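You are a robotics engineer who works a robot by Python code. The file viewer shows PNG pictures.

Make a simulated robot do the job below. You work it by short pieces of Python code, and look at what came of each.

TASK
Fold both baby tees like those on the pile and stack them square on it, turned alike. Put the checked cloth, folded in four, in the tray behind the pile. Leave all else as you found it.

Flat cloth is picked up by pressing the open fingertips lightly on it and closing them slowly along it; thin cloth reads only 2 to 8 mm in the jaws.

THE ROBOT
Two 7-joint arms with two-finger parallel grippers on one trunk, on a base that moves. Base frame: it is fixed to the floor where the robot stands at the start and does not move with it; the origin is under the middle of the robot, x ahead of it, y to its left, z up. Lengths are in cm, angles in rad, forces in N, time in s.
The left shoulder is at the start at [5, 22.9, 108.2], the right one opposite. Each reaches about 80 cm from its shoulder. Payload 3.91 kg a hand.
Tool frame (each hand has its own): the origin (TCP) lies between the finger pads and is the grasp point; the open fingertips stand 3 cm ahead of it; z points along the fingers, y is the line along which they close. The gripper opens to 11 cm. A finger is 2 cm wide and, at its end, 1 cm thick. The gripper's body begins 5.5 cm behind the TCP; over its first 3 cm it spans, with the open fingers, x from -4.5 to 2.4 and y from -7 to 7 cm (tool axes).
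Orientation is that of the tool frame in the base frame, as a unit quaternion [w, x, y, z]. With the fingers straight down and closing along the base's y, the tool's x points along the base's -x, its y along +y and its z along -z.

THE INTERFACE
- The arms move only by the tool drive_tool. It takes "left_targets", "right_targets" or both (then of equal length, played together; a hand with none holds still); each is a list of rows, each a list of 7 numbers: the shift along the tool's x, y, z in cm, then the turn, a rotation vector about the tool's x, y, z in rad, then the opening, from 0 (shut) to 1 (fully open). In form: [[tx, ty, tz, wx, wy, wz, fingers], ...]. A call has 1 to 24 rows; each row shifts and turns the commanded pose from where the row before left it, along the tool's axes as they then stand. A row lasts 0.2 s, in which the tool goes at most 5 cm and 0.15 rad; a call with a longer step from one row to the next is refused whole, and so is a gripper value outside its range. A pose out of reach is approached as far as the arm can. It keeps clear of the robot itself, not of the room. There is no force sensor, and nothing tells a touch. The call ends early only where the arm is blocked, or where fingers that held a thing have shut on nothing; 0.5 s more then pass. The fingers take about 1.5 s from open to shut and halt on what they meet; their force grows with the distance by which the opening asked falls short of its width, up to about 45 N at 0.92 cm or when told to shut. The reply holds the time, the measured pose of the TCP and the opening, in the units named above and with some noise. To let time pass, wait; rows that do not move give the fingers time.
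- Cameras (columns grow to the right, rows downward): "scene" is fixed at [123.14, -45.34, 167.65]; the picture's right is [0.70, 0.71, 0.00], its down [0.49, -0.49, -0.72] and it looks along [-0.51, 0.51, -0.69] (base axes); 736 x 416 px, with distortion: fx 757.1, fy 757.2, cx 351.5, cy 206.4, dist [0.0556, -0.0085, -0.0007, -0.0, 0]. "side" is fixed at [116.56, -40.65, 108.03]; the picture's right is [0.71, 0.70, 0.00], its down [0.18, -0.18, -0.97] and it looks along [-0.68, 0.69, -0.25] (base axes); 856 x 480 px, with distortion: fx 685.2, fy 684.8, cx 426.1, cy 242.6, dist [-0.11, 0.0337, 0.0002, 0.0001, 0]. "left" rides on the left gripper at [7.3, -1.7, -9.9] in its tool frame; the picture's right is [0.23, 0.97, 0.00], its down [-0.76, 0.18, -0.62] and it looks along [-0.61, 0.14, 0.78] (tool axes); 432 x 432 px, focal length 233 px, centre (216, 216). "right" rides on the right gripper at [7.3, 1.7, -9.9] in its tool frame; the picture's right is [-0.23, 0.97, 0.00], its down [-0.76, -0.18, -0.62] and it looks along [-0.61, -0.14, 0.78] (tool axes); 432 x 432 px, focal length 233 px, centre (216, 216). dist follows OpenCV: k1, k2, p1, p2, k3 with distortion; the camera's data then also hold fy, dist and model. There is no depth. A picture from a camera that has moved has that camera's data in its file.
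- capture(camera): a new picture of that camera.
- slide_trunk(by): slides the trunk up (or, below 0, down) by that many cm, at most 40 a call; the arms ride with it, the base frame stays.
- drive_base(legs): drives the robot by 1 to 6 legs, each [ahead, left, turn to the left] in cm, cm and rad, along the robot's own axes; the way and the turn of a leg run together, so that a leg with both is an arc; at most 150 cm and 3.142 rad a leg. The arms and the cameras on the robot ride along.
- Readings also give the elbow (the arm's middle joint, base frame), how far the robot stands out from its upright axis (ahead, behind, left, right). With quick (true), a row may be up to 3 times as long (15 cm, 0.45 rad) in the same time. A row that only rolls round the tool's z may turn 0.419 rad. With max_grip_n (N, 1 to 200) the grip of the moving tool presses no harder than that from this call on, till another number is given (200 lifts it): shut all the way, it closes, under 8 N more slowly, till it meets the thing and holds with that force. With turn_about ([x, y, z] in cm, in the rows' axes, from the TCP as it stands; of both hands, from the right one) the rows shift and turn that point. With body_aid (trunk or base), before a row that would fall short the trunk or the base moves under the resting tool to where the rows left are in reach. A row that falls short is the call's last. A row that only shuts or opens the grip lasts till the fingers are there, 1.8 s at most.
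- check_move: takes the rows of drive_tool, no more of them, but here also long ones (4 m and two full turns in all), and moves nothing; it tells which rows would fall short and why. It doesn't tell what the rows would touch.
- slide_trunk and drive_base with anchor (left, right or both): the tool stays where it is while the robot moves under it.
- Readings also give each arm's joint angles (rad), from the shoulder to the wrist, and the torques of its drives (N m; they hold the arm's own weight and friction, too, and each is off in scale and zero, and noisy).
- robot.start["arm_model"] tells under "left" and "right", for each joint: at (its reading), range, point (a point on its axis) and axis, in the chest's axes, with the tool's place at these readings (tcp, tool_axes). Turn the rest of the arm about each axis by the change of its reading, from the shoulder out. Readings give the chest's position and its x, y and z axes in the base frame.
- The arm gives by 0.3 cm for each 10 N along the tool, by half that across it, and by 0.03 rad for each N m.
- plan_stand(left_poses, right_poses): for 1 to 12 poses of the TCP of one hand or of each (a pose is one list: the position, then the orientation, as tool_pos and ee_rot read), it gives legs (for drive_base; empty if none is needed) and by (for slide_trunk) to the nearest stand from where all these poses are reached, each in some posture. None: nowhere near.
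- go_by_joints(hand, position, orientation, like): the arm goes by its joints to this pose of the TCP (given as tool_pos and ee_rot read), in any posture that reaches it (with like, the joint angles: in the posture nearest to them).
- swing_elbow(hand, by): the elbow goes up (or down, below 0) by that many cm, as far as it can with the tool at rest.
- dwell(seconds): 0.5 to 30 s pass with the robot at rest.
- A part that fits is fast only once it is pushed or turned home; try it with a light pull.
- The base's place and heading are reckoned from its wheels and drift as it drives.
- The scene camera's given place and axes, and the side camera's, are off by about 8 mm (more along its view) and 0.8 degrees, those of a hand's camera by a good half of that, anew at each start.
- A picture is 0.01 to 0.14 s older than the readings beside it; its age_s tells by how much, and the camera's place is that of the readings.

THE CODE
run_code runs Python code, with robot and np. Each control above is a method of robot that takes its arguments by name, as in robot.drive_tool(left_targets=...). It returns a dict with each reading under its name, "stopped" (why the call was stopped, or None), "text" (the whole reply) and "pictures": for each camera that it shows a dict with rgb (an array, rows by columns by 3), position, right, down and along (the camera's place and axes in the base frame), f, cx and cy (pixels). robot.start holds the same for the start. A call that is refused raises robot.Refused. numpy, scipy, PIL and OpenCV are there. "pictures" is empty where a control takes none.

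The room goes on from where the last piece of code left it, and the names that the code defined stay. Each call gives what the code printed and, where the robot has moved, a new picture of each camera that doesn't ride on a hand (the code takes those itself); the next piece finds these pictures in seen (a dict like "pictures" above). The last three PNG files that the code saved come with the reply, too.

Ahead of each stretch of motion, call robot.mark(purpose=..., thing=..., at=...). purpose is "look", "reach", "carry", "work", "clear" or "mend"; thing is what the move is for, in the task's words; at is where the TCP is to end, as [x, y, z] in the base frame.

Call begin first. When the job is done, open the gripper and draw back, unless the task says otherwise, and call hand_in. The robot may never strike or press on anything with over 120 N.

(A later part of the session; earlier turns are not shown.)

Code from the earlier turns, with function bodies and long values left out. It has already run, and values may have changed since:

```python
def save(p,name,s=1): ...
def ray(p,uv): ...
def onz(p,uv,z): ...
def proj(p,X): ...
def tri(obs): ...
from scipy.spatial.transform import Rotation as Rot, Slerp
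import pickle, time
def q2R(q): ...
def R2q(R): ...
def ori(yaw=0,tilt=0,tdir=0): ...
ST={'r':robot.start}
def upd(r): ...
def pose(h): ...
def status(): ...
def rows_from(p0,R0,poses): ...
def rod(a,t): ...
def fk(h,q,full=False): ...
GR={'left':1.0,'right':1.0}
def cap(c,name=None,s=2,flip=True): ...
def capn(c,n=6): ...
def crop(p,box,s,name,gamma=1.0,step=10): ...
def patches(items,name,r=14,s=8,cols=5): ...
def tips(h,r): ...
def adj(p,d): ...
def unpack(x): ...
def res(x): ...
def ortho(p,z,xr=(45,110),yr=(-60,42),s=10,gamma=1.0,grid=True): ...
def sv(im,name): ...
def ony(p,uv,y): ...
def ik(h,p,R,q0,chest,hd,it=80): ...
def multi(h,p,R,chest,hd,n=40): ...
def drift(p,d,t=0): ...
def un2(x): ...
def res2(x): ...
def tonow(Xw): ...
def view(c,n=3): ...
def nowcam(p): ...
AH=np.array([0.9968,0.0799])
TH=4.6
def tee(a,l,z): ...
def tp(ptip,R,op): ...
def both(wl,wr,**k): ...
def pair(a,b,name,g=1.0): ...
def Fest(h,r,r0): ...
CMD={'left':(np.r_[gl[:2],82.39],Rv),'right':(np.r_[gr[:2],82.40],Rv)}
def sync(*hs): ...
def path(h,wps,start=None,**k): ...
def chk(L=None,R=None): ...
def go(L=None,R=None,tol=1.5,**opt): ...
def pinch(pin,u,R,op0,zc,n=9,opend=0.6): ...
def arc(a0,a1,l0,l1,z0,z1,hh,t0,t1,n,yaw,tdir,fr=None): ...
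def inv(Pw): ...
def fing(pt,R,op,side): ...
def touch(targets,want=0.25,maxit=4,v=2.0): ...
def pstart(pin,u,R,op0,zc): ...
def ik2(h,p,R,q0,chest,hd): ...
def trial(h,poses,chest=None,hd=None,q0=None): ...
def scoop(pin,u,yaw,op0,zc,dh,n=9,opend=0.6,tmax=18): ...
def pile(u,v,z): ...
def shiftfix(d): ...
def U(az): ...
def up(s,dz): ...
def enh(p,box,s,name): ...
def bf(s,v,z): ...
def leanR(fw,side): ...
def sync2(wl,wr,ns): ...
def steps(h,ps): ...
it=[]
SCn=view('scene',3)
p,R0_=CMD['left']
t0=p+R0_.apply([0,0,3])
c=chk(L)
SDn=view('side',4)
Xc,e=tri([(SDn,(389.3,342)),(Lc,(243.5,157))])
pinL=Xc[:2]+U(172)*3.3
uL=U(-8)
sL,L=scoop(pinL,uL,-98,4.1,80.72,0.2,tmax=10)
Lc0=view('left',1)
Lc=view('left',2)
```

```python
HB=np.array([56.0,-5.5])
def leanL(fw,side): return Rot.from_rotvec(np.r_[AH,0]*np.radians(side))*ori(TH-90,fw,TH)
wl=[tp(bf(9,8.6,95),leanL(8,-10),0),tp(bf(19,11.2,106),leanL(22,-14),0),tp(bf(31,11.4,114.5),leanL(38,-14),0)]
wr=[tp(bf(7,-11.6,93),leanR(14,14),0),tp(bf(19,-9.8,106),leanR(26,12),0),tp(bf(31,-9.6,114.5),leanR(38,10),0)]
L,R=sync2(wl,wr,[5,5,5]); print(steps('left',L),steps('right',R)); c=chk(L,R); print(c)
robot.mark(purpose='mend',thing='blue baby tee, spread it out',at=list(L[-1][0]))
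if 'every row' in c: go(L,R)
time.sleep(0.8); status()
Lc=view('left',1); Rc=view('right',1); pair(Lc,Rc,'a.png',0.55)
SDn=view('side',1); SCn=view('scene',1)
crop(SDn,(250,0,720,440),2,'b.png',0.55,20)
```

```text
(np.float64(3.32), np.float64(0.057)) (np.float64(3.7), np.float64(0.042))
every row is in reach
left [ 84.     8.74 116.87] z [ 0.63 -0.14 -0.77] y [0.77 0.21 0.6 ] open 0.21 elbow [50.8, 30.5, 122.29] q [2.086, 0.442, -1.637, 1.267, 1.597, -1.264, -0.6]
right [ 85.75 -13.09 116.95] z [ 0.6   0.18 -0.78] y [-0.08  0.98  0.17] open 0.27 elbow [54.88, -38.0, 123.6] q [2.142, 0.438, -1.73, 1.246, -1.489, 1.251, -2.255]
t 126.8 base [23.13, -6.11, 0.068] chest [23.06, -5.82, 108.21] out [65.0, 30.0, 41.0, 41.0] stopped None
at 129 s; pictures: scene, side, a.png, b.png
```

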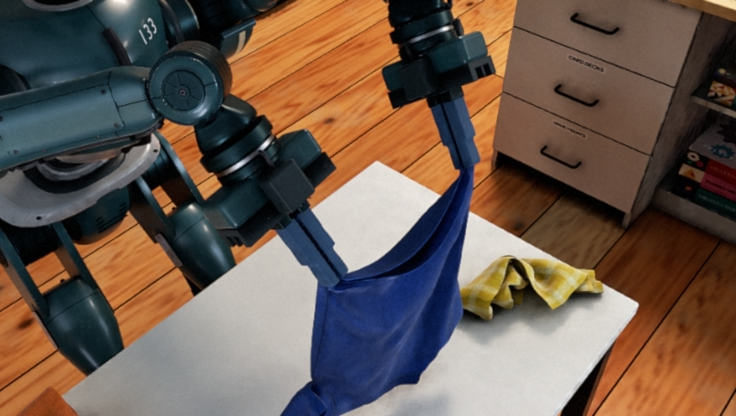

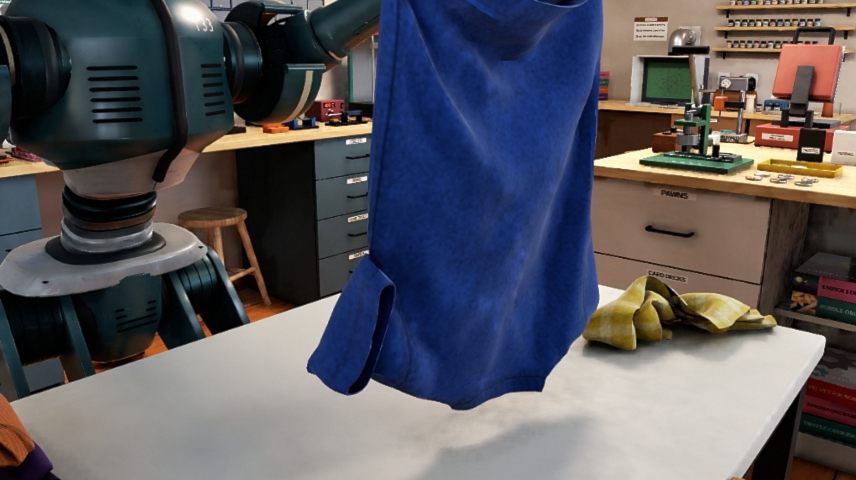

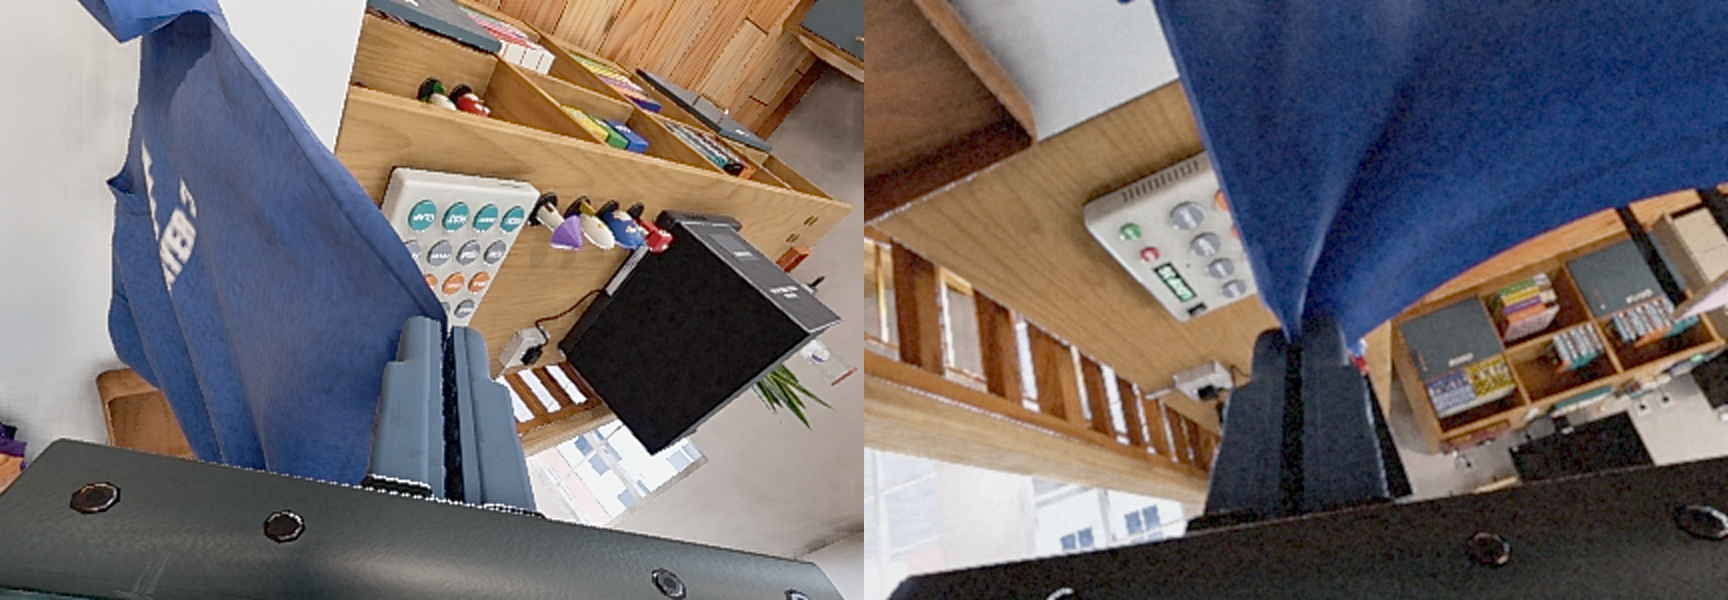

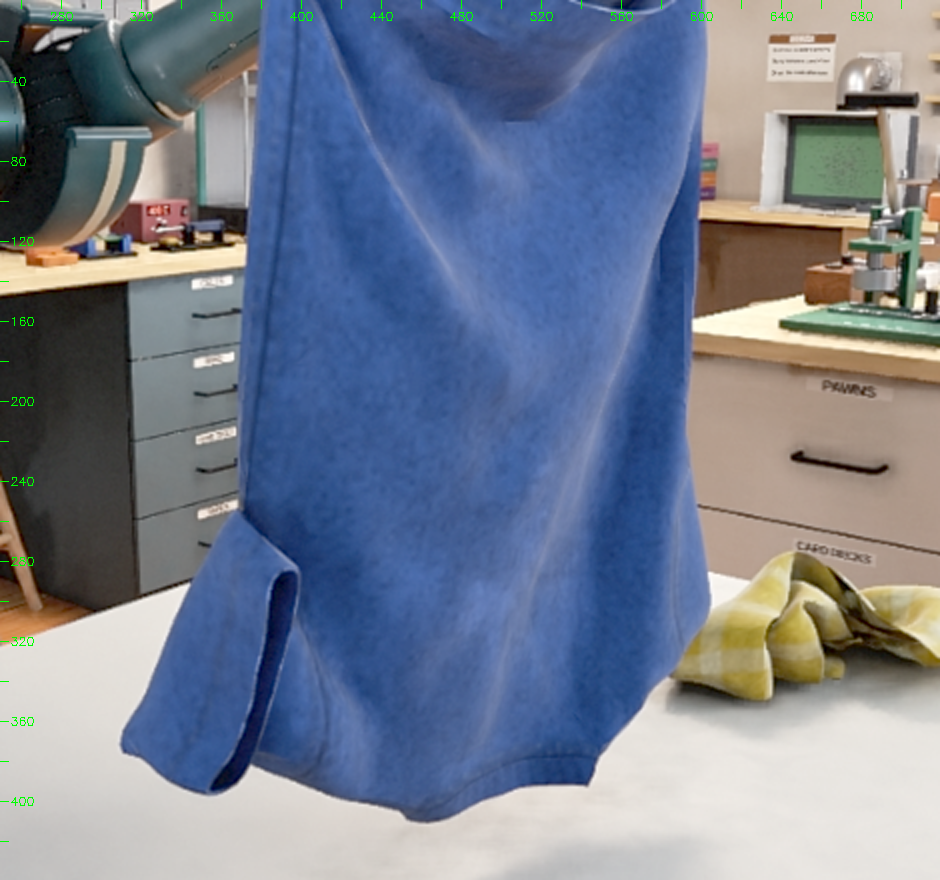

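```python
print(tri([(SCn,(417,384)),(SDn,(543,391))]))
kp=[(41,114,46,0),(40.5,109.5,46,0),(37.5,104.5,42,0),(32,99,36,0),(23.5,92.5,30,0),(13,86.3,24,0),(6,82.8,20,0),(1.8,81.3,18,0)]
wl=[tp(bf(s,11.4,z),leanL(fw,-12),0) for s,z,fw,_ in kp]
wr=[tp(bf(s,-10.9,z),leanR(fw-12*(114-z)/33,10+4*(114-z)/33),0) for s,z,fw,_ in kp]
L,R=sync2(wl,wr,[5,3,2,3,4,4,3,3]); print(len(L),steps('left',L),steps('right',R))
c=chk(L,R); print(c)
robot.mark(purpose='carry',thing='blue baby tee, lay it flat, back up',at=list(L[-1][0]))
if 'every row' in c:
    go(L[:5],R[:5]); go(L[5:],R[5:])
status()
Lc=view('left',2); Rc=view('right',2); pair(Lc,Rc,'a.png',0.55)
SDn=view('side',4); SCn=view('scene',4)
sv(np.hstack([ortho(SCn,80.3,xr=(48,102),yr=(-30,26),s=13,gamma=0.55),ortho(SDn,80.3,xr=(48,102),yr=(-30,26),s=13,gamma=0.55)]),'b.png')
crop(SDn,(130,280,590,480),3,'c.png',0.5,20)
```

```text
(array([87.16,  1.76, 81.58]), [0.07, 0.07])
27 (np.float64(3.09), np.float64(0.035)) (np.float64(3.11), np.float64(0.051))
every row is in reach
left [55.81  6.45 84.17] z [ 0.32 -0.17 -0.93] y [0.94 0.14 0.3 ] open 0.21 elbow [49.21, 38.41, 110.48] q [1.695, 0.737, -1.976, 2.421, 1.016, -1.159, 0.295]
right [ 58.25 -17.    84.24] z [ 0.09  0.25 -0.97] y [-0.07  0.97  0.24] open 0.27 elbow [51.72, -49.91, 111.8] q [1.78, 0.894, -2.028, 2.309, -1.745, 1.011, -1.705]
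t 137.6 base [23.13, -6.1, 0.068] chest [23.07, -5.82, 108.28] out [38.0, 30.0, 49.0, 53.0] stopped None
at 138 s; pictures: scene, side, a.png, b.png, c.png
```

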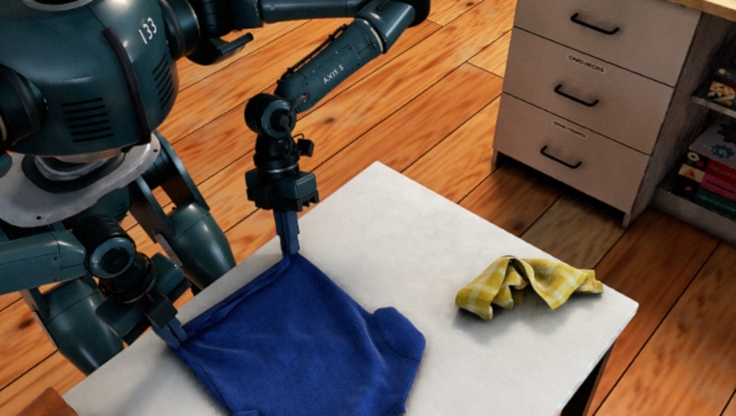

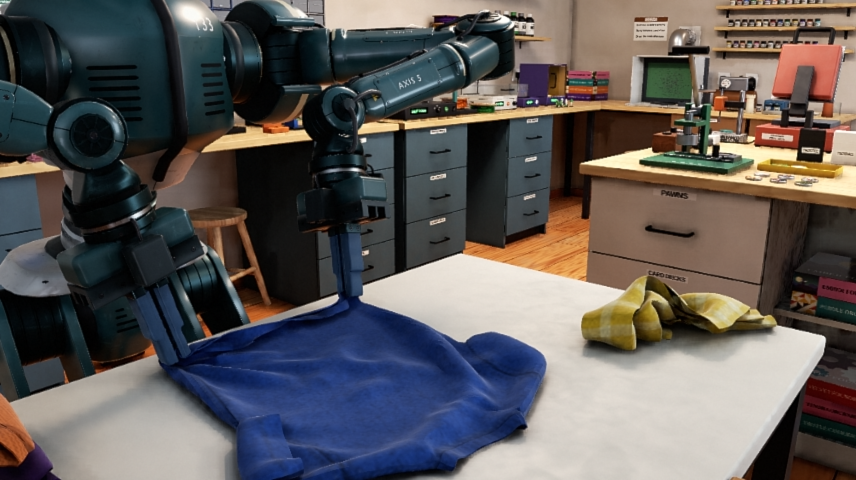

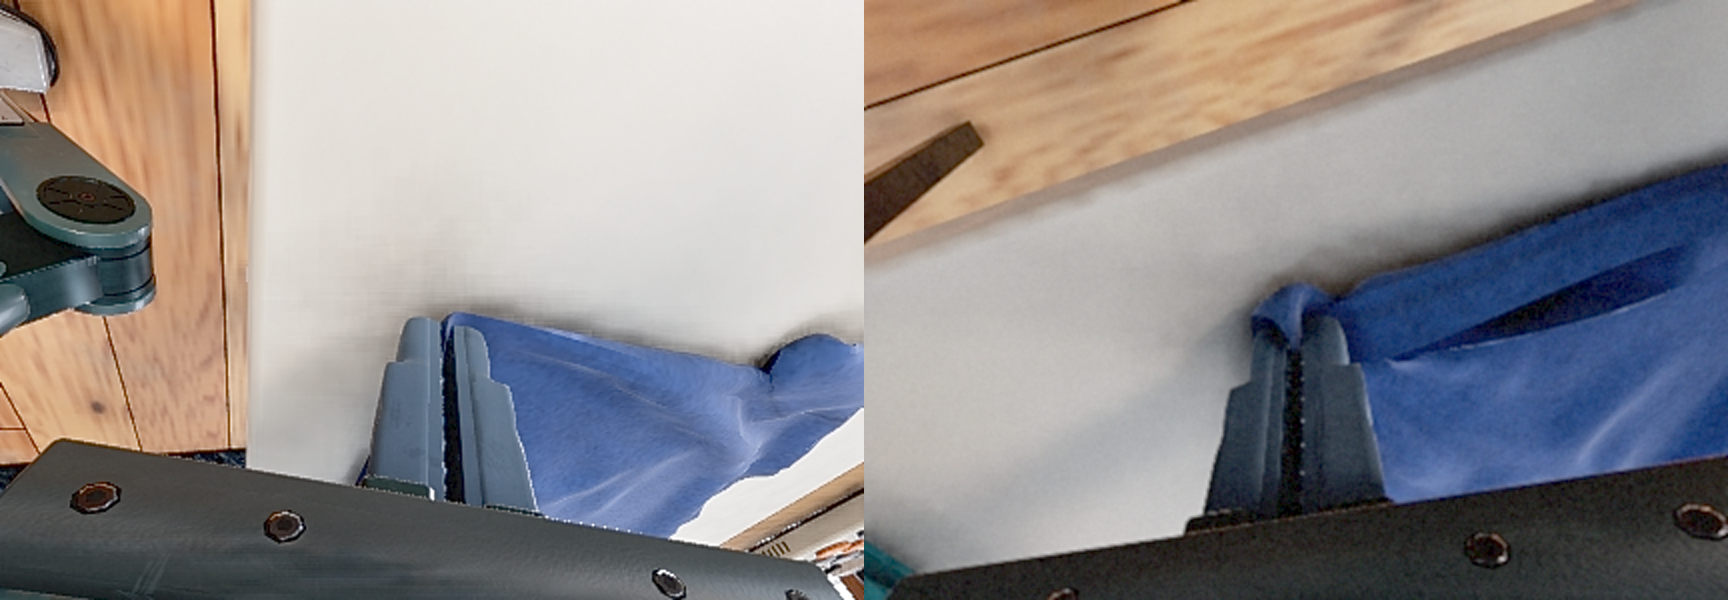

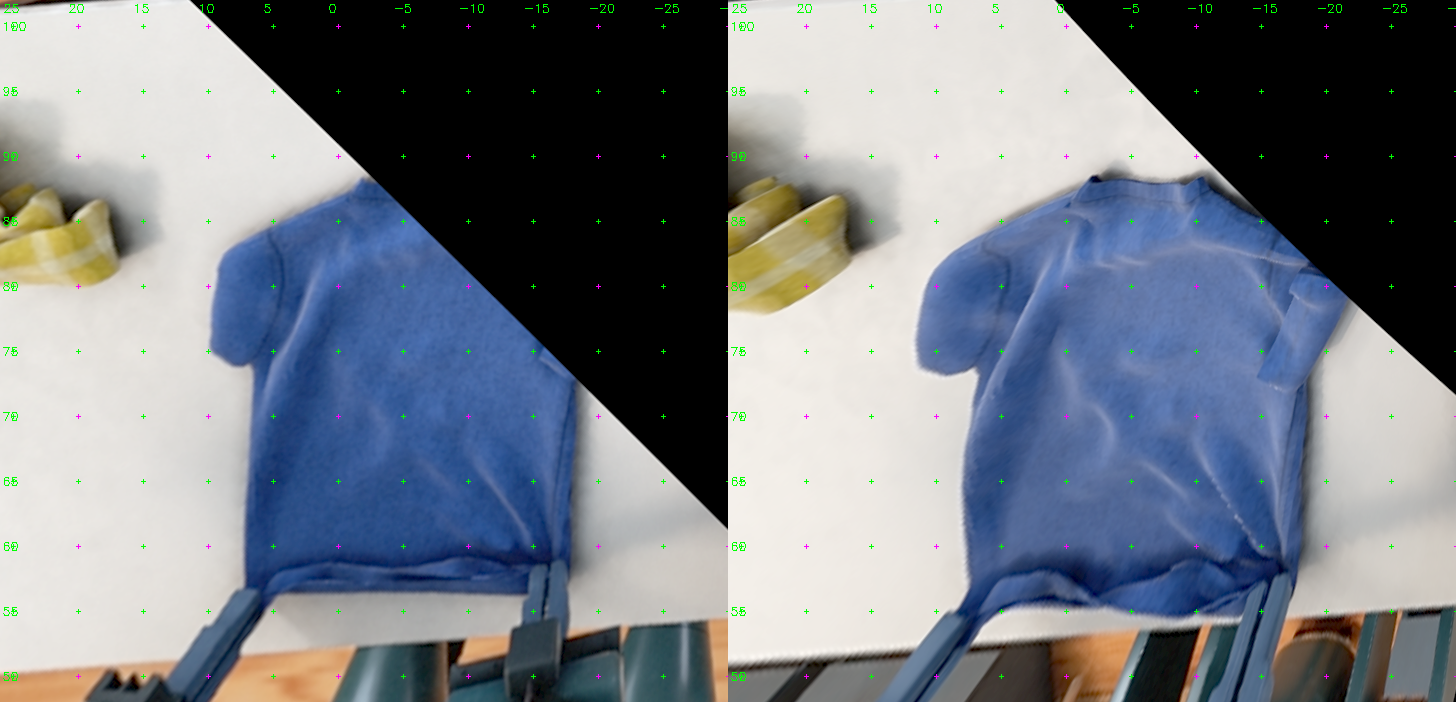

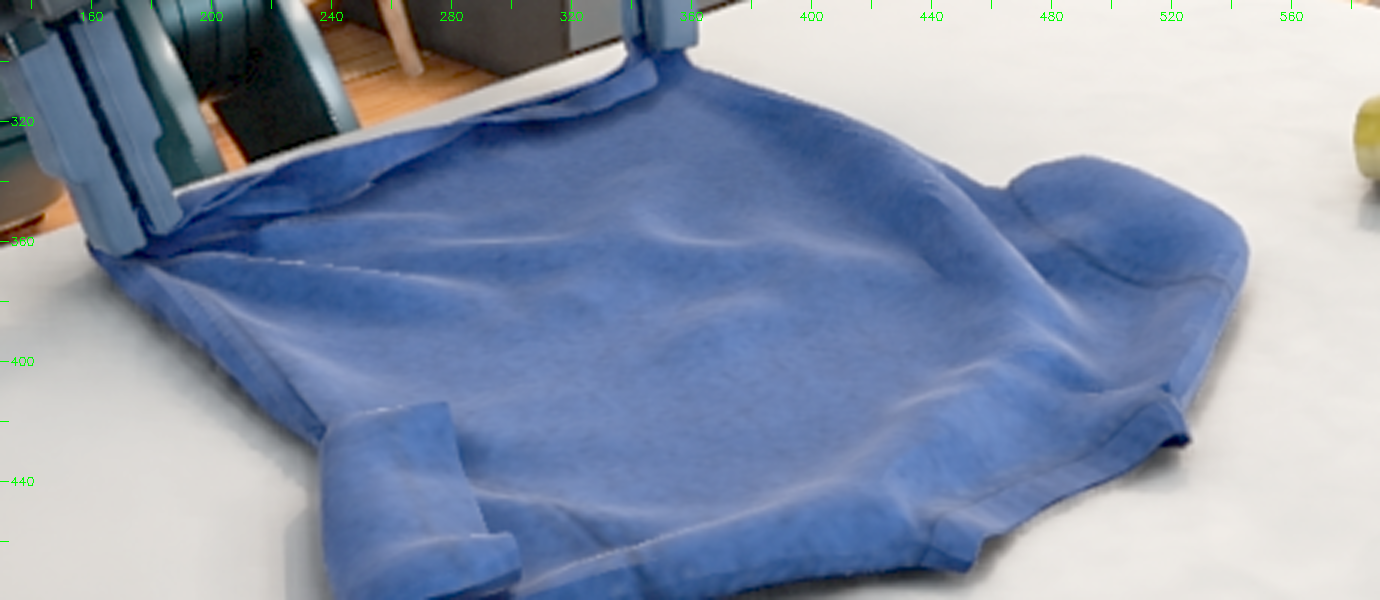

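```python
RL=leanL(18,-12); RR=leanR(6,14)
L=[tp(bf(1.0,11.4,81.2),RL,0),tp(bf(0.2,11.4,81.1),RL,0),tp(bf(0.2,11.4,81.1),RL,0),tp(bf(0.2,11.4,81.2),leanL(14,-9),1.6),tp(bf(0,11.4,81.2),leanL(8,-5),3.2),tp(bf(-1.2,11.6,81.0),leanL(2,-2),3.6),tp(bf(-3,11.8,80.9),leanL(0,0),3.6),tp(bf(-4.5,12,81.2),leanL(0,0),3.6)]
R=[tp(bf(1.0,-11.0,81.2),RR,0),tp(bf(0.2,-11.1,81.1),RR,0),tp(bf(0.2,-11.1,81.1),RR,0),tp(bf(0.2,-11.1,81.2),leanR(5,11),1.6),tp(bf(0.2,-11.2,81.2),leanR(3,6),3.2),tp(bf(0,-12.2,81.1),leanR(1,2),3.8),tp(bf(-0.3,-13.5,81.2),leanR(0,0),4),tp(bf(-0.3,-14.5,83),leanR(0,0),4)]
L+=path('left',[tp(bf(-4.5,11,87),ori(-70),4),tp([57.5,-15.5,87],ori(0,5,90),4)],start=L[-1][:2],g0=L[-1][2],n=15)
R+=path('right',[tp(bf(2,-15,88),ori(3),4),tp([78,-19,88],ori(0),4.2)],start=R[-1][:2],g0=R[-1][2],n=11)
c=chk(L,R); print(len(L),steps('left',L),steps('right',R),c)
robot.mark(purpose='reach',thing='blue baby tee, right sleeve and hem corner',at=list(R[-1][0]))
if 'every row' in c: go(L,R)
status()
Lc=view('left',3); Rc=view('right',3); pair(Lc,Rc,'a.png',0.55)
SDn=view('side',4); SCn=view('scene',4)
sv(np.hstack([ortho(Lc,80.4,xr=(50,92),yr=(-28,0),s=16,gamma=0.55),ortho(Rc,80.8,xr=(50,92),yr=(-32,-2),s=16,gamma=0.55),ortho(SCn,80.4,xr=(50,92),yr=(-24,16),s=16,gamma=0.55)]),'b.png')
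crop(SDn,(130,280,590,480),3,'c.png',0.5,20)
```

```text
23 (np.float64(2.34), np.float64(0.126)) (np.float64(2.44), np.float64(0.094)) every row is in reach
left [ 57.43 -15.87  89.96] z [-0.    0.09 -1.  ] y [-0.    1.    0.09] open 4.02 elbow [55.98, 11.61, 115.9] q [1.843, -0.192, -1.794, 1.531, 1.864, -1.408, 1.587]
right [ 77.85 -19.06  91.06] z [ 0. -0. -1.] y [ 0.  1. -0.] open 4.05 elbow [57.39, -40.6, 114.69] q [1.833, 0.534, -1.925, 1.407, -1.312, 1.4, -2.258]
t 142.8 base [23.13, -6.1, 0.068] chest [23.07, -5.84, 108.25] out [59.0, 30.0, 30.0, 44.0] stopped None
at 143 s; pictures: scene, side, a.png, b.png, c.png
```

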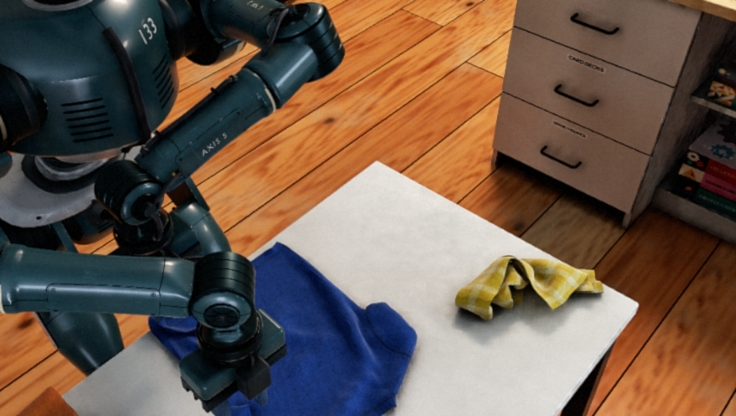

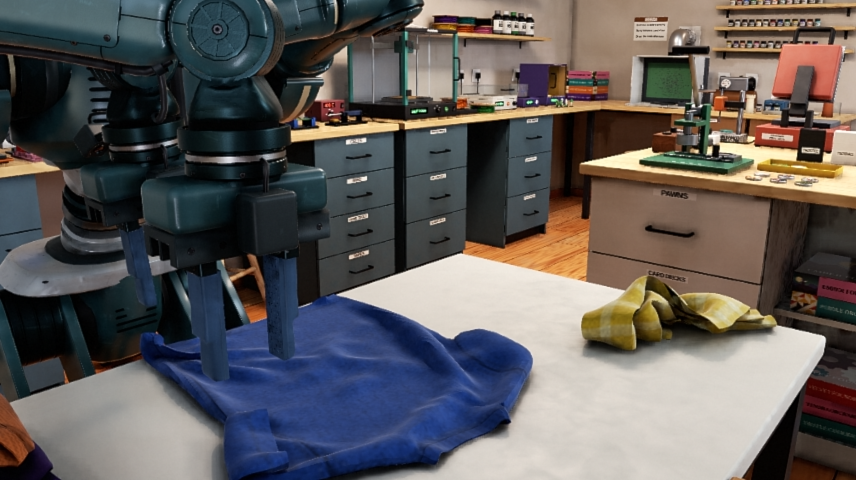

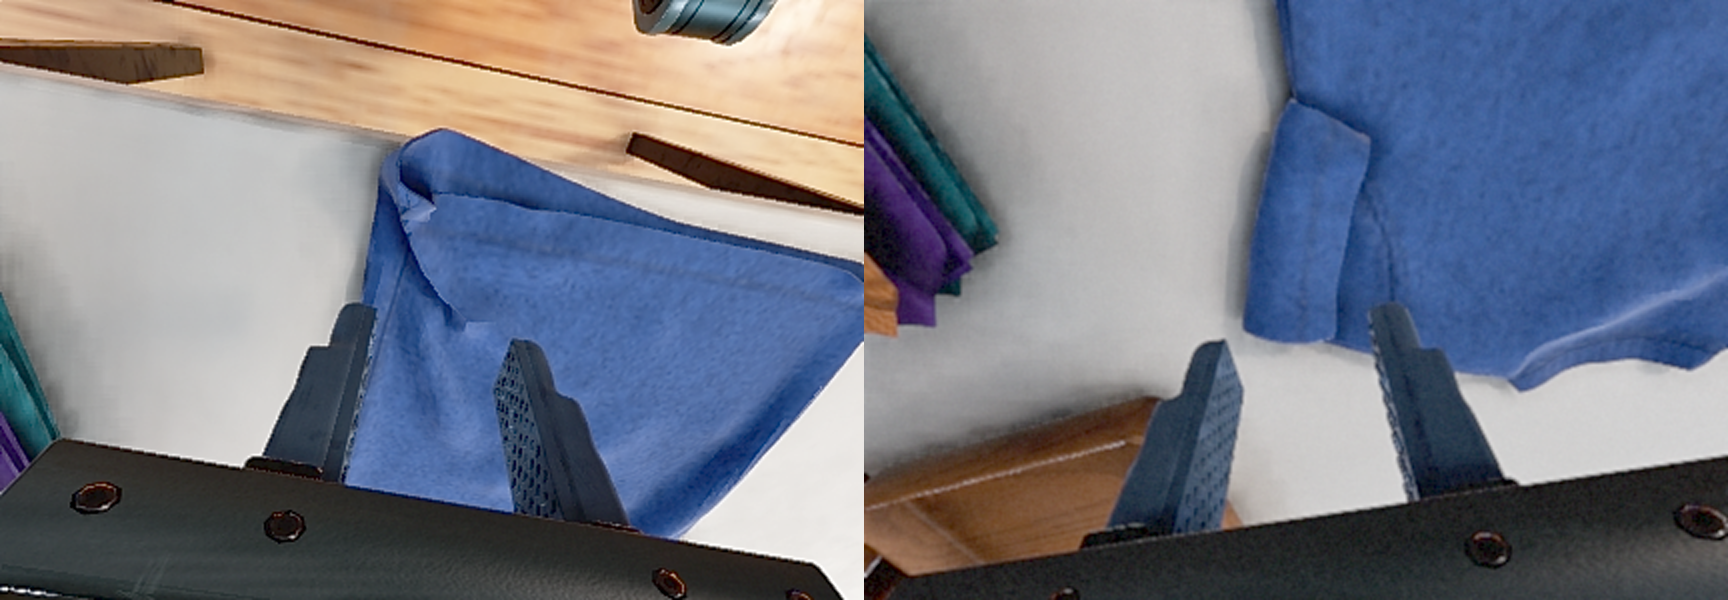

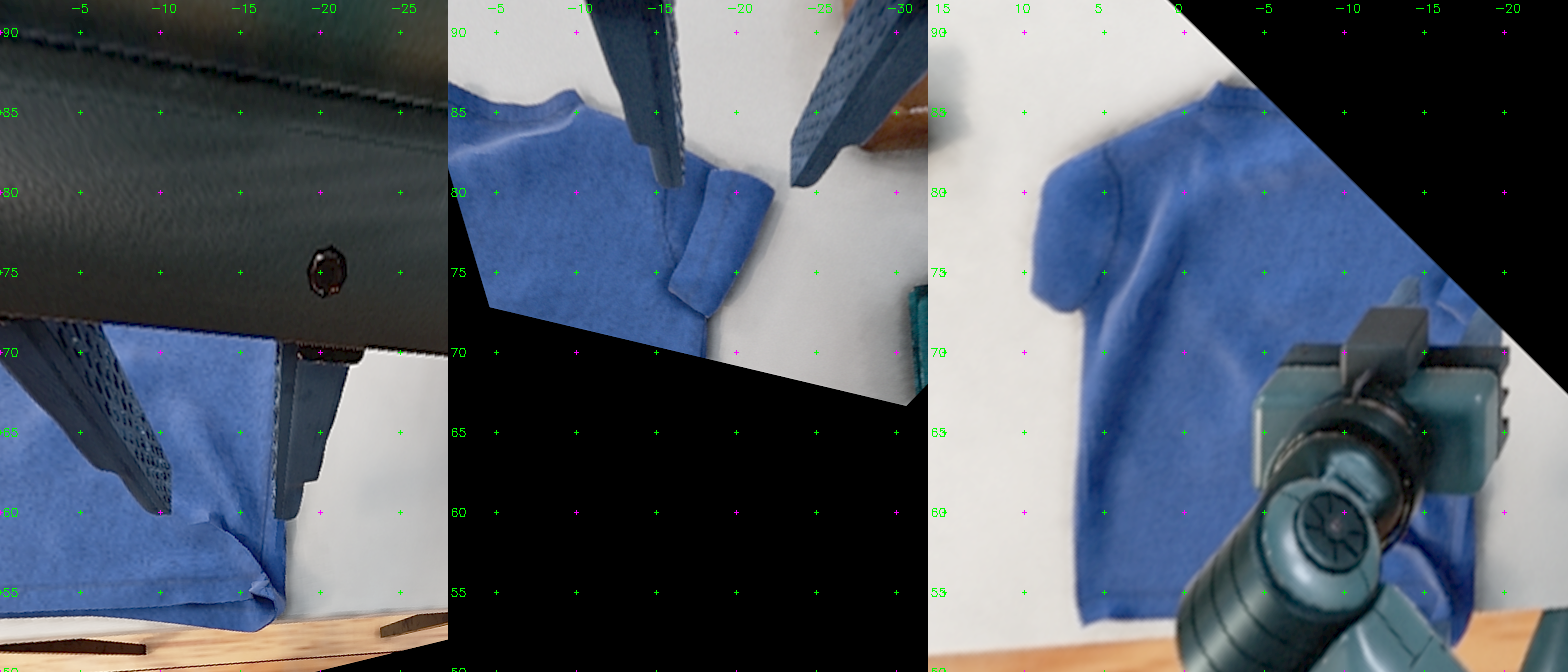

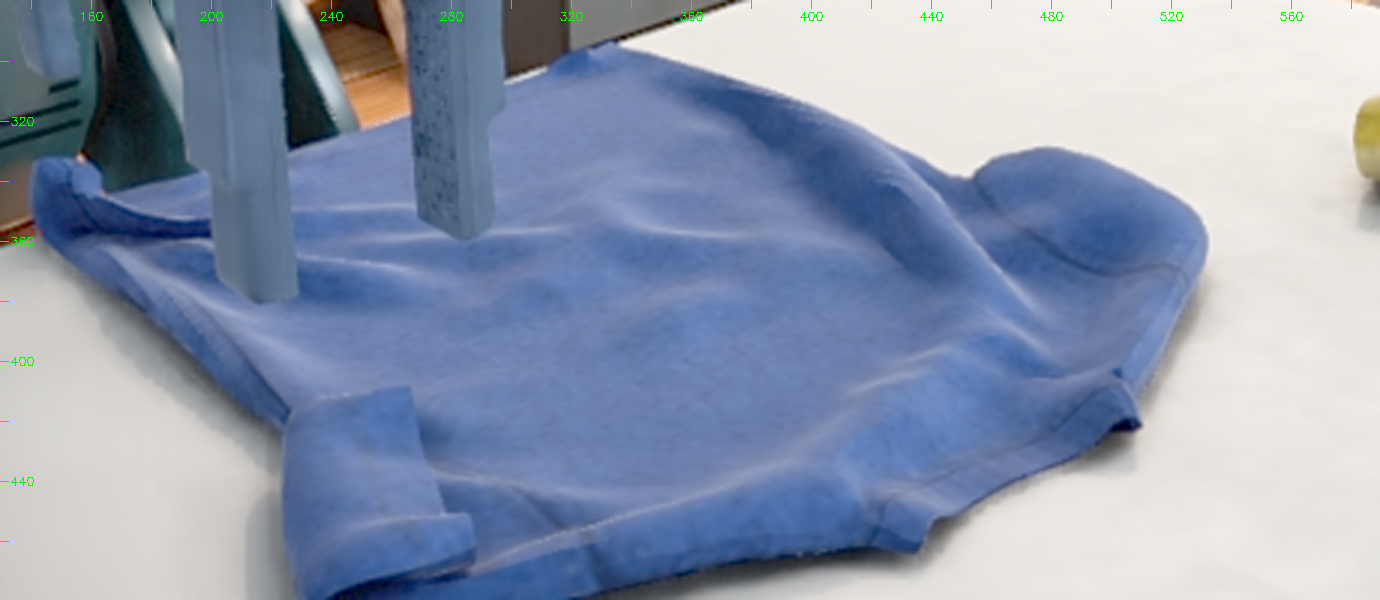

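```python
print(tri([(Rc,(252.5,68.5)),(SDn,(266.5,408.5))]),tri([(Rc,(236,169)),(SDn,(287,452))]))
NB=np.array([86.6,-6.0])
def bt(a,l,z): return np.array([NB[0]-l+0.0*a,NB[1]+a+0.012*l,z])   # a to the left, l from the neck
pinR=np.array([77.4,-19.8]); uR=U(65); pinL=np.array([57.2,-15.1]); uL=U(-90)
sR,R=scoop(pinR,uR,-25,3.7,80.8,0.2,tmax=10); sL,_=scoop(pinL,uL,0,3.9,80.0,0.4,tmax=14)
L1,R1_=both([sL],[sR],v=2.2); c=chk(L1,R1_); print(c)
robot.mark(purpose='work',thing='blue baby tee, pinch the right side',at=list(sR[0]))
go(L1,R1_); eL=pose('left')[0][2]-CMD['left'][0][2]; eR=pose('right')[0][2]-CMD['right'][0][2]; print('held up',eL,eR)
Lc=view('left',2); Rc=view('right',2); pair(Lc,Rc,'a.png',0.55)
crop(view('side',3),(100,320,380,480),5,'b.png',0.5,20)
```

```text
(array([ 73.71, -15.97,  81.57]), [0.15, 0.15]) (array([ 80.7 , -18.54,  81.95]), [0.29, 0.29])
every row is in reach
held up 0.2291962170429116 0.07144079611730092
at 145 s; pictures: scene, side, a.png, b.png
```

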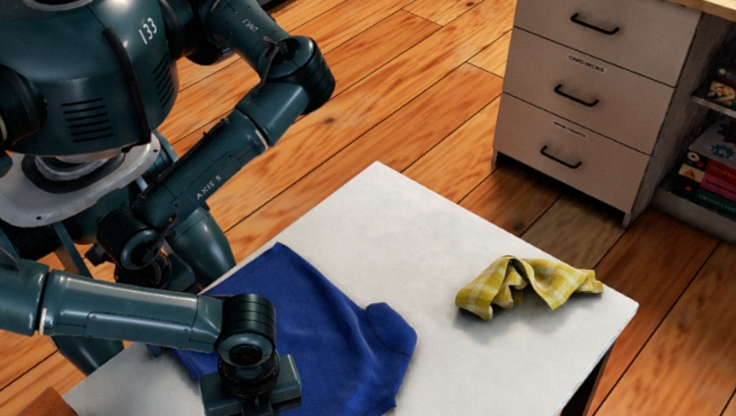

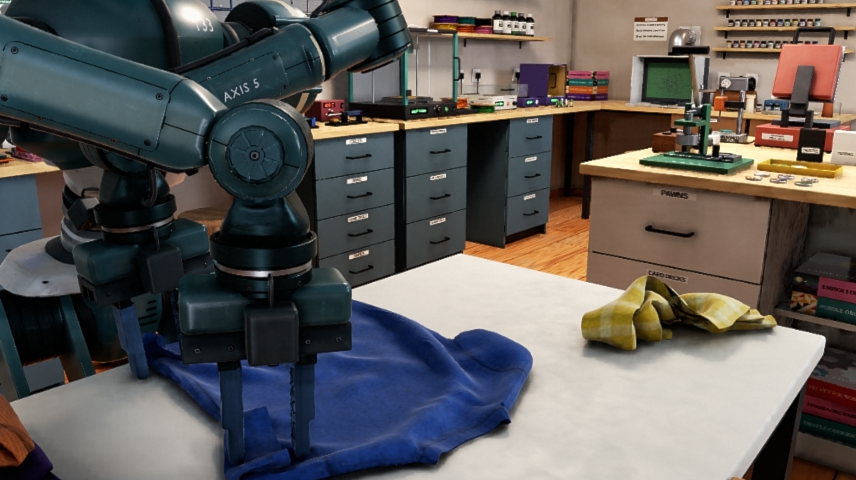

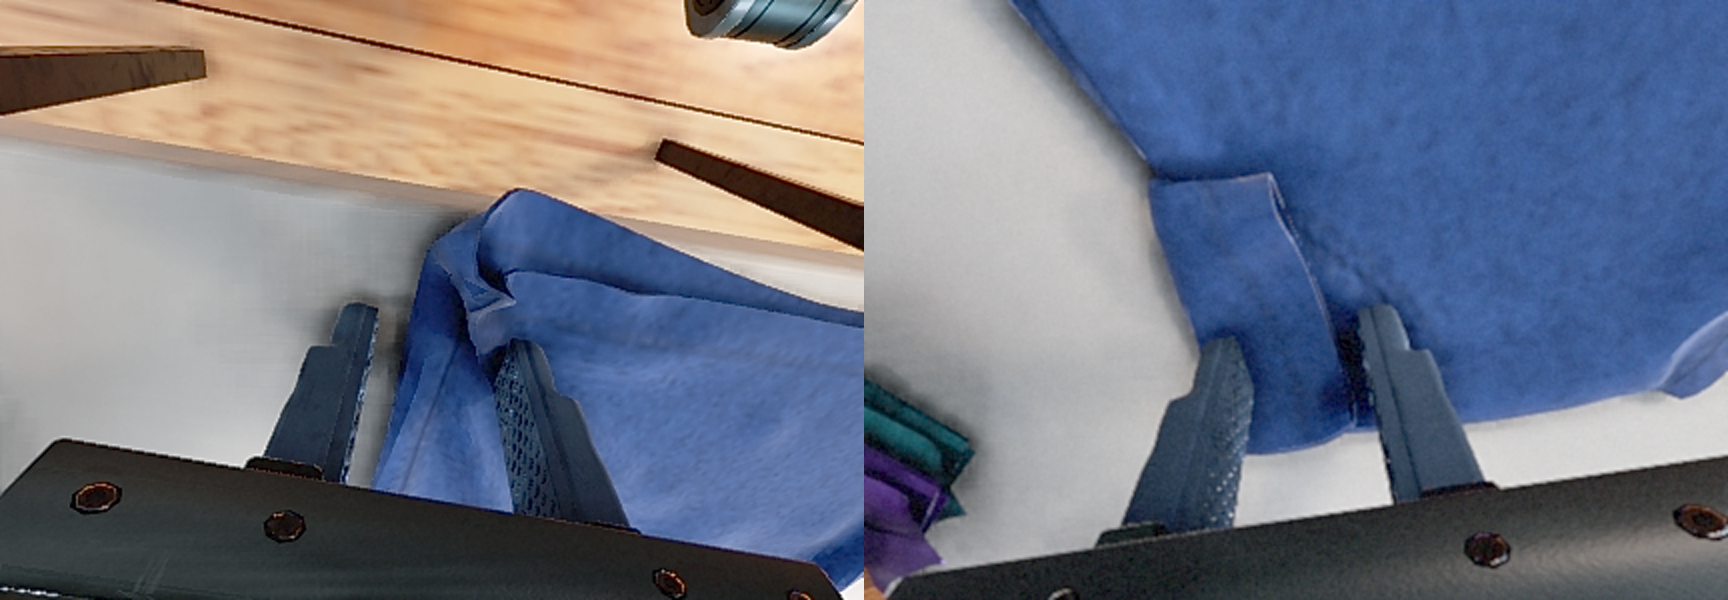

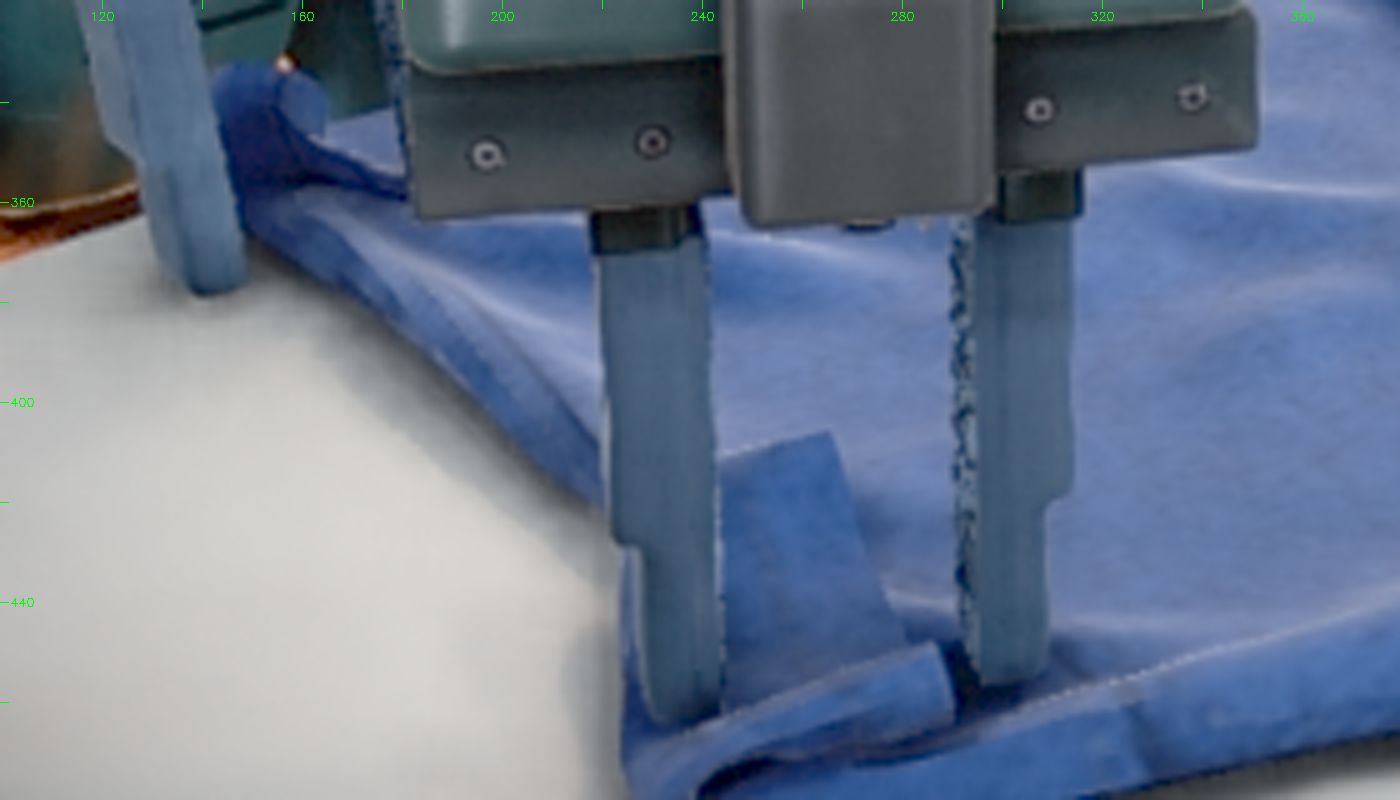

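```python
_,R=scoop(pinR,uR,-25,3.7,80.8,0.2,tmax=10); _,L=scoop(pinL,uL,0,3.9,80.0,0.4,tmax=14)
go(L,R); print(ST['r']['left_opening'],ST['r']['right_opening'])
def arc2(h,pend,Rend,hh,n):
    p0,R0=CMD[h]; t0=p0+3*R0.apply([0,0,1]); t0[2]=max(t0[2],pose(h)[0][2]+3*R0.apply([0,0,1])[2]); sl=Slerp([0,1],Rot.concatenate([R0,Rend])); out=[]
    for i in range(1,n+1):
        s=i/n; s=0.5*s+0.5*(3*s*s-2*s**3); c=(1-np.cos(np.pi*s))/2
        t=t0+(np.array(pend)-t0)*c; t[2]=t0[2]+(pend[2]-t0[2])*s+hh*np.sin(np.pi*s); out.append(tp(t,sl(s),0))
    return out
if min(ST['r']['left_opening'],ST['r']['right_opening'])>0.12:
    L=arc2('left',bt(-3.9,29.4,81.6),ori(0,32,-90),2.4,14); R=arc2('right',bt(2.0,10.2,81.9),ori(20,25,-75),7.3,14)
    c=chk(L,R); print(c,steps('left',L),steps('right',R))
    robot.mark(purpose='work',thing='blue baby tee, fold the right side in',at=list(R[-1][0]))
    if 'every row' in c: go(L,R)
status()
Lc=view('left',2); Rc=view('right',2); pair(Lc,Rc,'a.png',0.55)
SDn=view('side',3)
sv(np.hstack([ortho(Lc,80.4,xr=(50,92),yr=(-22,8),s=16,gamma=0.55),ortho(Rc,80.6,xr=(50,92),yr=(-22,8),s=16,gamma=0.55),ortho(SDn,80.2,xr=(50,92),yr=(-22,12),s=16,gamma=0.55)]),'b.png')
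```

```text
0.39 0.3
every row is in reach (np.float64(1.04), np.float64(0.071)) (np.float64(2.28), np.float64(0.075))
left [57.18 -7.96 84.13] z [ 0.   -0.53 -0.85] y [-0.    0.85 -0.53] open 0.36 elbow [54.39, 30.9, 108.41] q [1.597, 0.443, -1.871, 2.047, 1.471, -0.75, 1.543]
right [75.95 -2.74 84.58] z [ 0.11 -0.41 -0.91] y [-0.32  0.85 -0.42] open 0.3 elbow [59.41, -19.7, 110.91] q [1.689, -0.157, -2.053, 0.976, -1.459, 1.571, -2.339]
t 151.4 base [23.13, -6.11, 0.068] chest [23.06, -5.85, 108.26] out [58.0, 30.0, 41.0, 30.0] stopped None
at 152 s; pictures: scene, side, a.png, b.png
```

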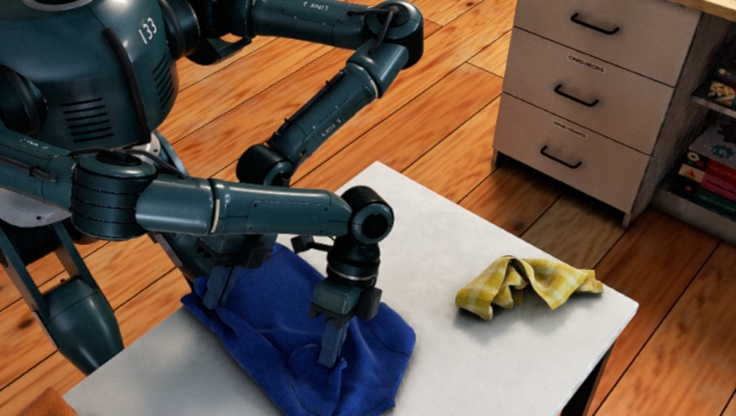

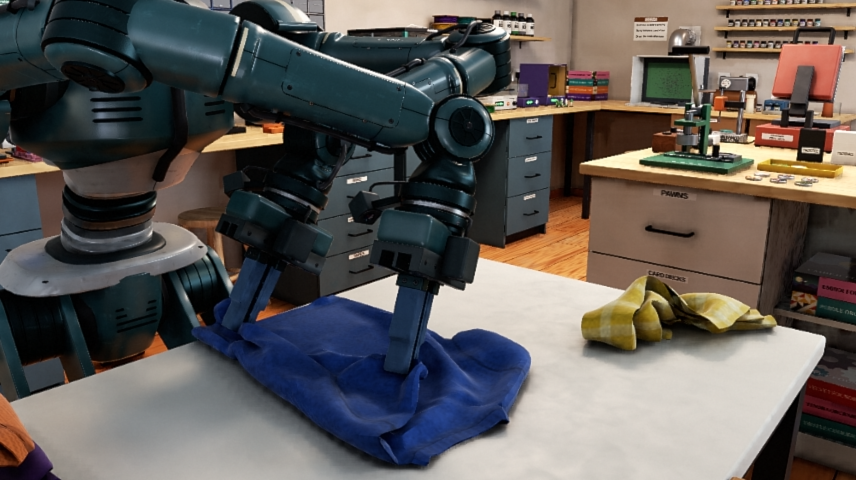

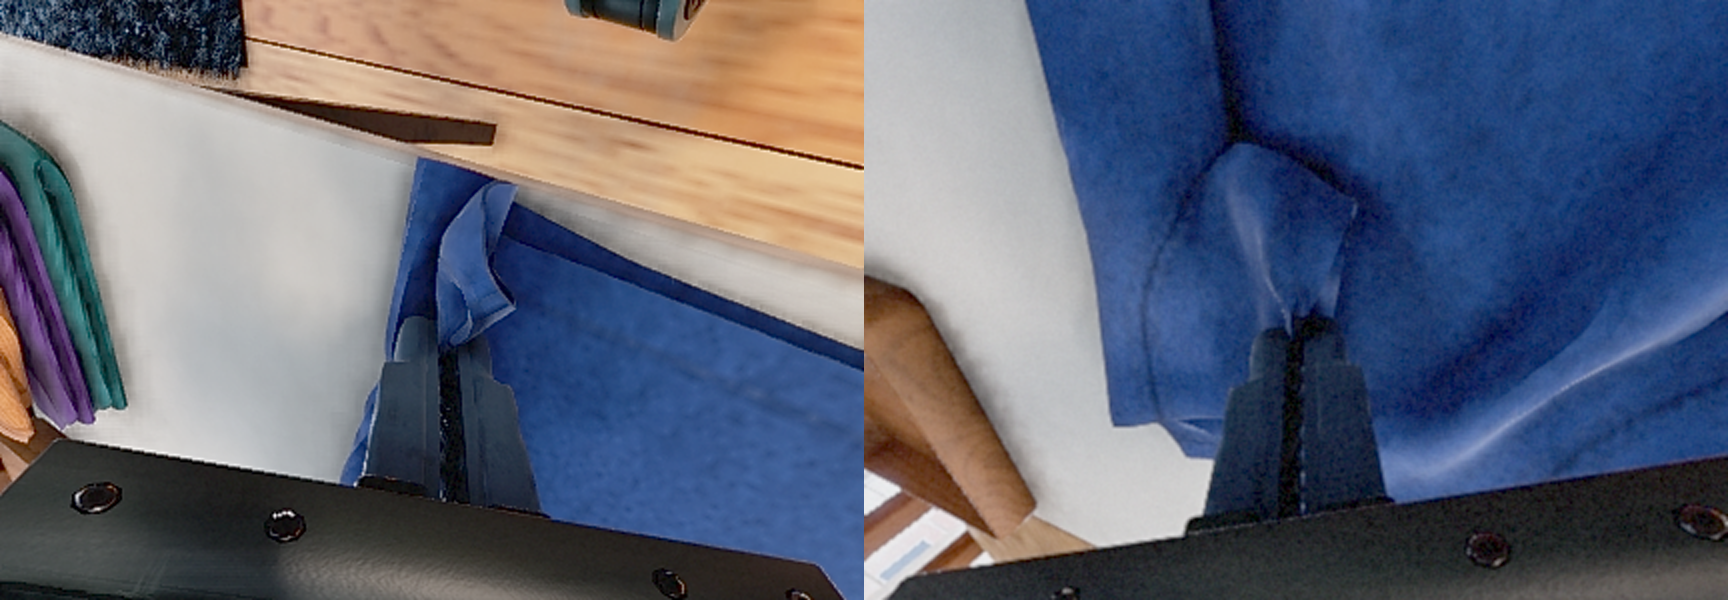

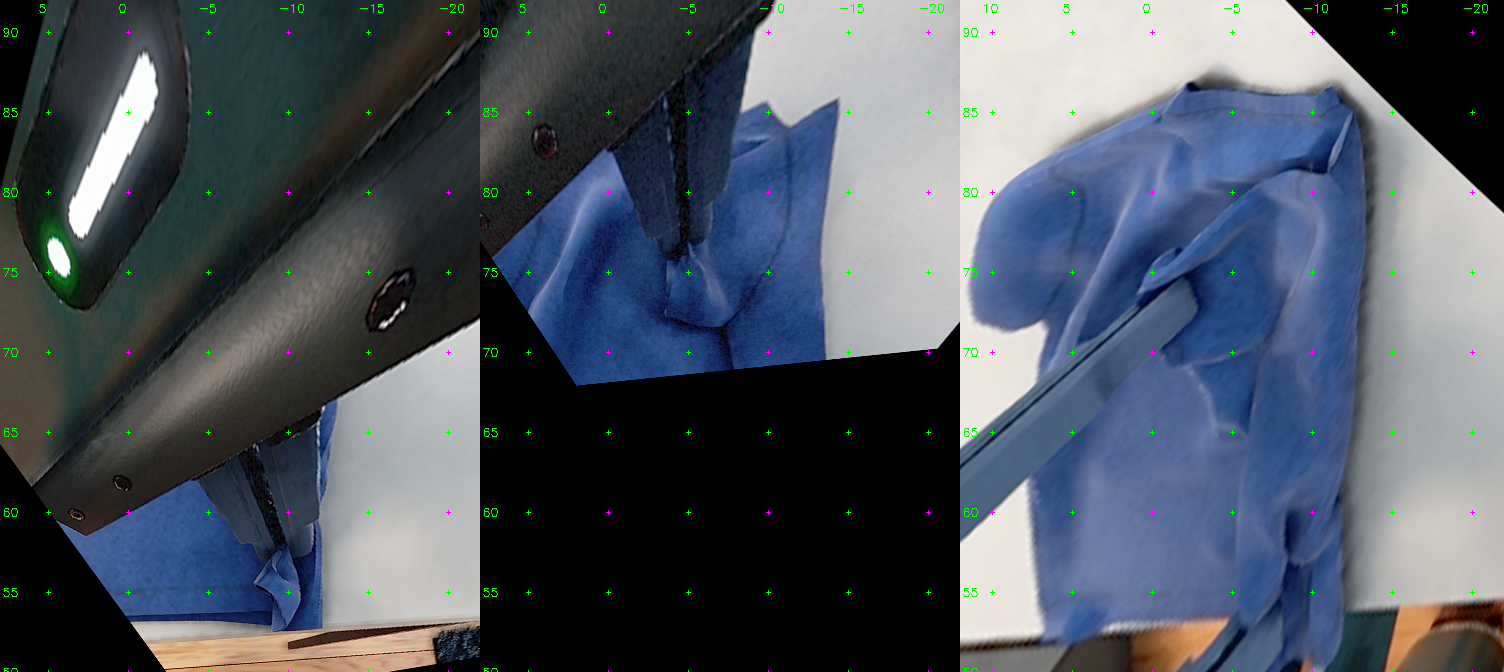

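```python
L=[tp(bt(a,29.4,z),ori(0,t,-90),o) for a,z,t,o in [(-3.9,81.7,28,1.4),(-3.7,81.8,21,2.7),(-3.1,81.8,13,3.4),(-2.2,81.7,6,3.4),(-1.2,81.6,0,3.4),(-0.2,81.6,0,3.4),(1,82.6,0,3.4),(3,85,0,3.6)]]
R=[tp(bt(a,l,z),ori(y,t,-75),o) for a,l,z,y,t,o in [(2,10.2,82.0,20,22,1.5),(2,10.2,82.3,19,17,3.2),(2.2,10,82.4,17,10,4.6),(3.2,9.6,82.1,14,3,4.6),(5,9.6,82.0,11,-4,4.6),(7,9.8,82.2,8,-10,4.6),(8,10,83.2,6,-12,4.6),(7.5,11,86,4,-10,4.4)]]
wl=[tp([58,10,91],ori(0),4),tp([66,21,91],ori(0,4,-90),5),tp([76.5,14,89],ori(0,6,-90),5.2),tp([76.8,8.3,87],ori(0,8,-90),5.2)]
wr=[tp([73,-6,90],ori(0),4),tp([63,-9,89],ori(0),4),tp([57.5,-2,87.5],ori(0,3,-90),4),tp([57.2,5.6,86],ori(0,5,-90),4)]
sv_=dict(CMD); sg=dict(GR); CMD['left']=L[-1][:2]; CMD['right']=R[-1][:2]; GR['left']=L[-1][2]; GR['right']=R[-1][2]
L2,R2_=sync2(wl,wr,[4,4,4,4]); CMD.update(sv_); GR.update(sg)
L+=L2; R+=R2_
c=chk(L,R); print(len(L),steps('left',L),steps('right',R),c)
robot.mark(purpose='reach',thing='blue baby tee, left sleeve and hem corner',at=list(L[-1][0]))
if 'every row' in c: go(L,R)
status()
Lc=view('left',3); Rc=view('right',3); pair(Lc,Rc,'a.png',0.55)
SDn=view('side',4)
sv(np.hstack([ortho(Lc,81,xr=(50,92),yr=(-16,16),s=16,gamma=0.55),ortho(Rc,80.3,xr=(50,92),yr=(-16,16),s=16,gamma=0.55),ortho(SDn,80.4,xr=(50,92),yr=(-16,16),s=16,gamma=0.55)]),'b.png')
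crop(SDn,(170,270,570,480),3,'c.png',0.5,20)
```

```text
24 (np.float64(4.19), np.float64(0.14)) (np.float64(3.09), np.float64(0.133)) every row is in reach
left [76.68  8.79 89.98] z [-0.   -0.14 -0.99] y [-0.01  0.99 -0.14] open 5.16 elbow [54.1, 30.81, 113.0] q [1.752, 0.44, -1.854, 1.323, 1.885, -1.323, 0.761]
right [57.03  5.83 88.99] z [ 0.   -0.09 -1.  ] y [ 0.    1.   -0.09] open 4.02 elbow [58.82, -21.29, 116.31] q [1.85, -0.101, -1.843, 1.613, -1.285, 1.36, -1.44]
t 156.8 base [23.13, -6.1, 0.068] chest [23.08, -5.83, 108.36] out [60.0, 30.0, 42.0, 30.0] stopped None
at 157 s; pictures: scene, side, a.png, b.png, c.png
```

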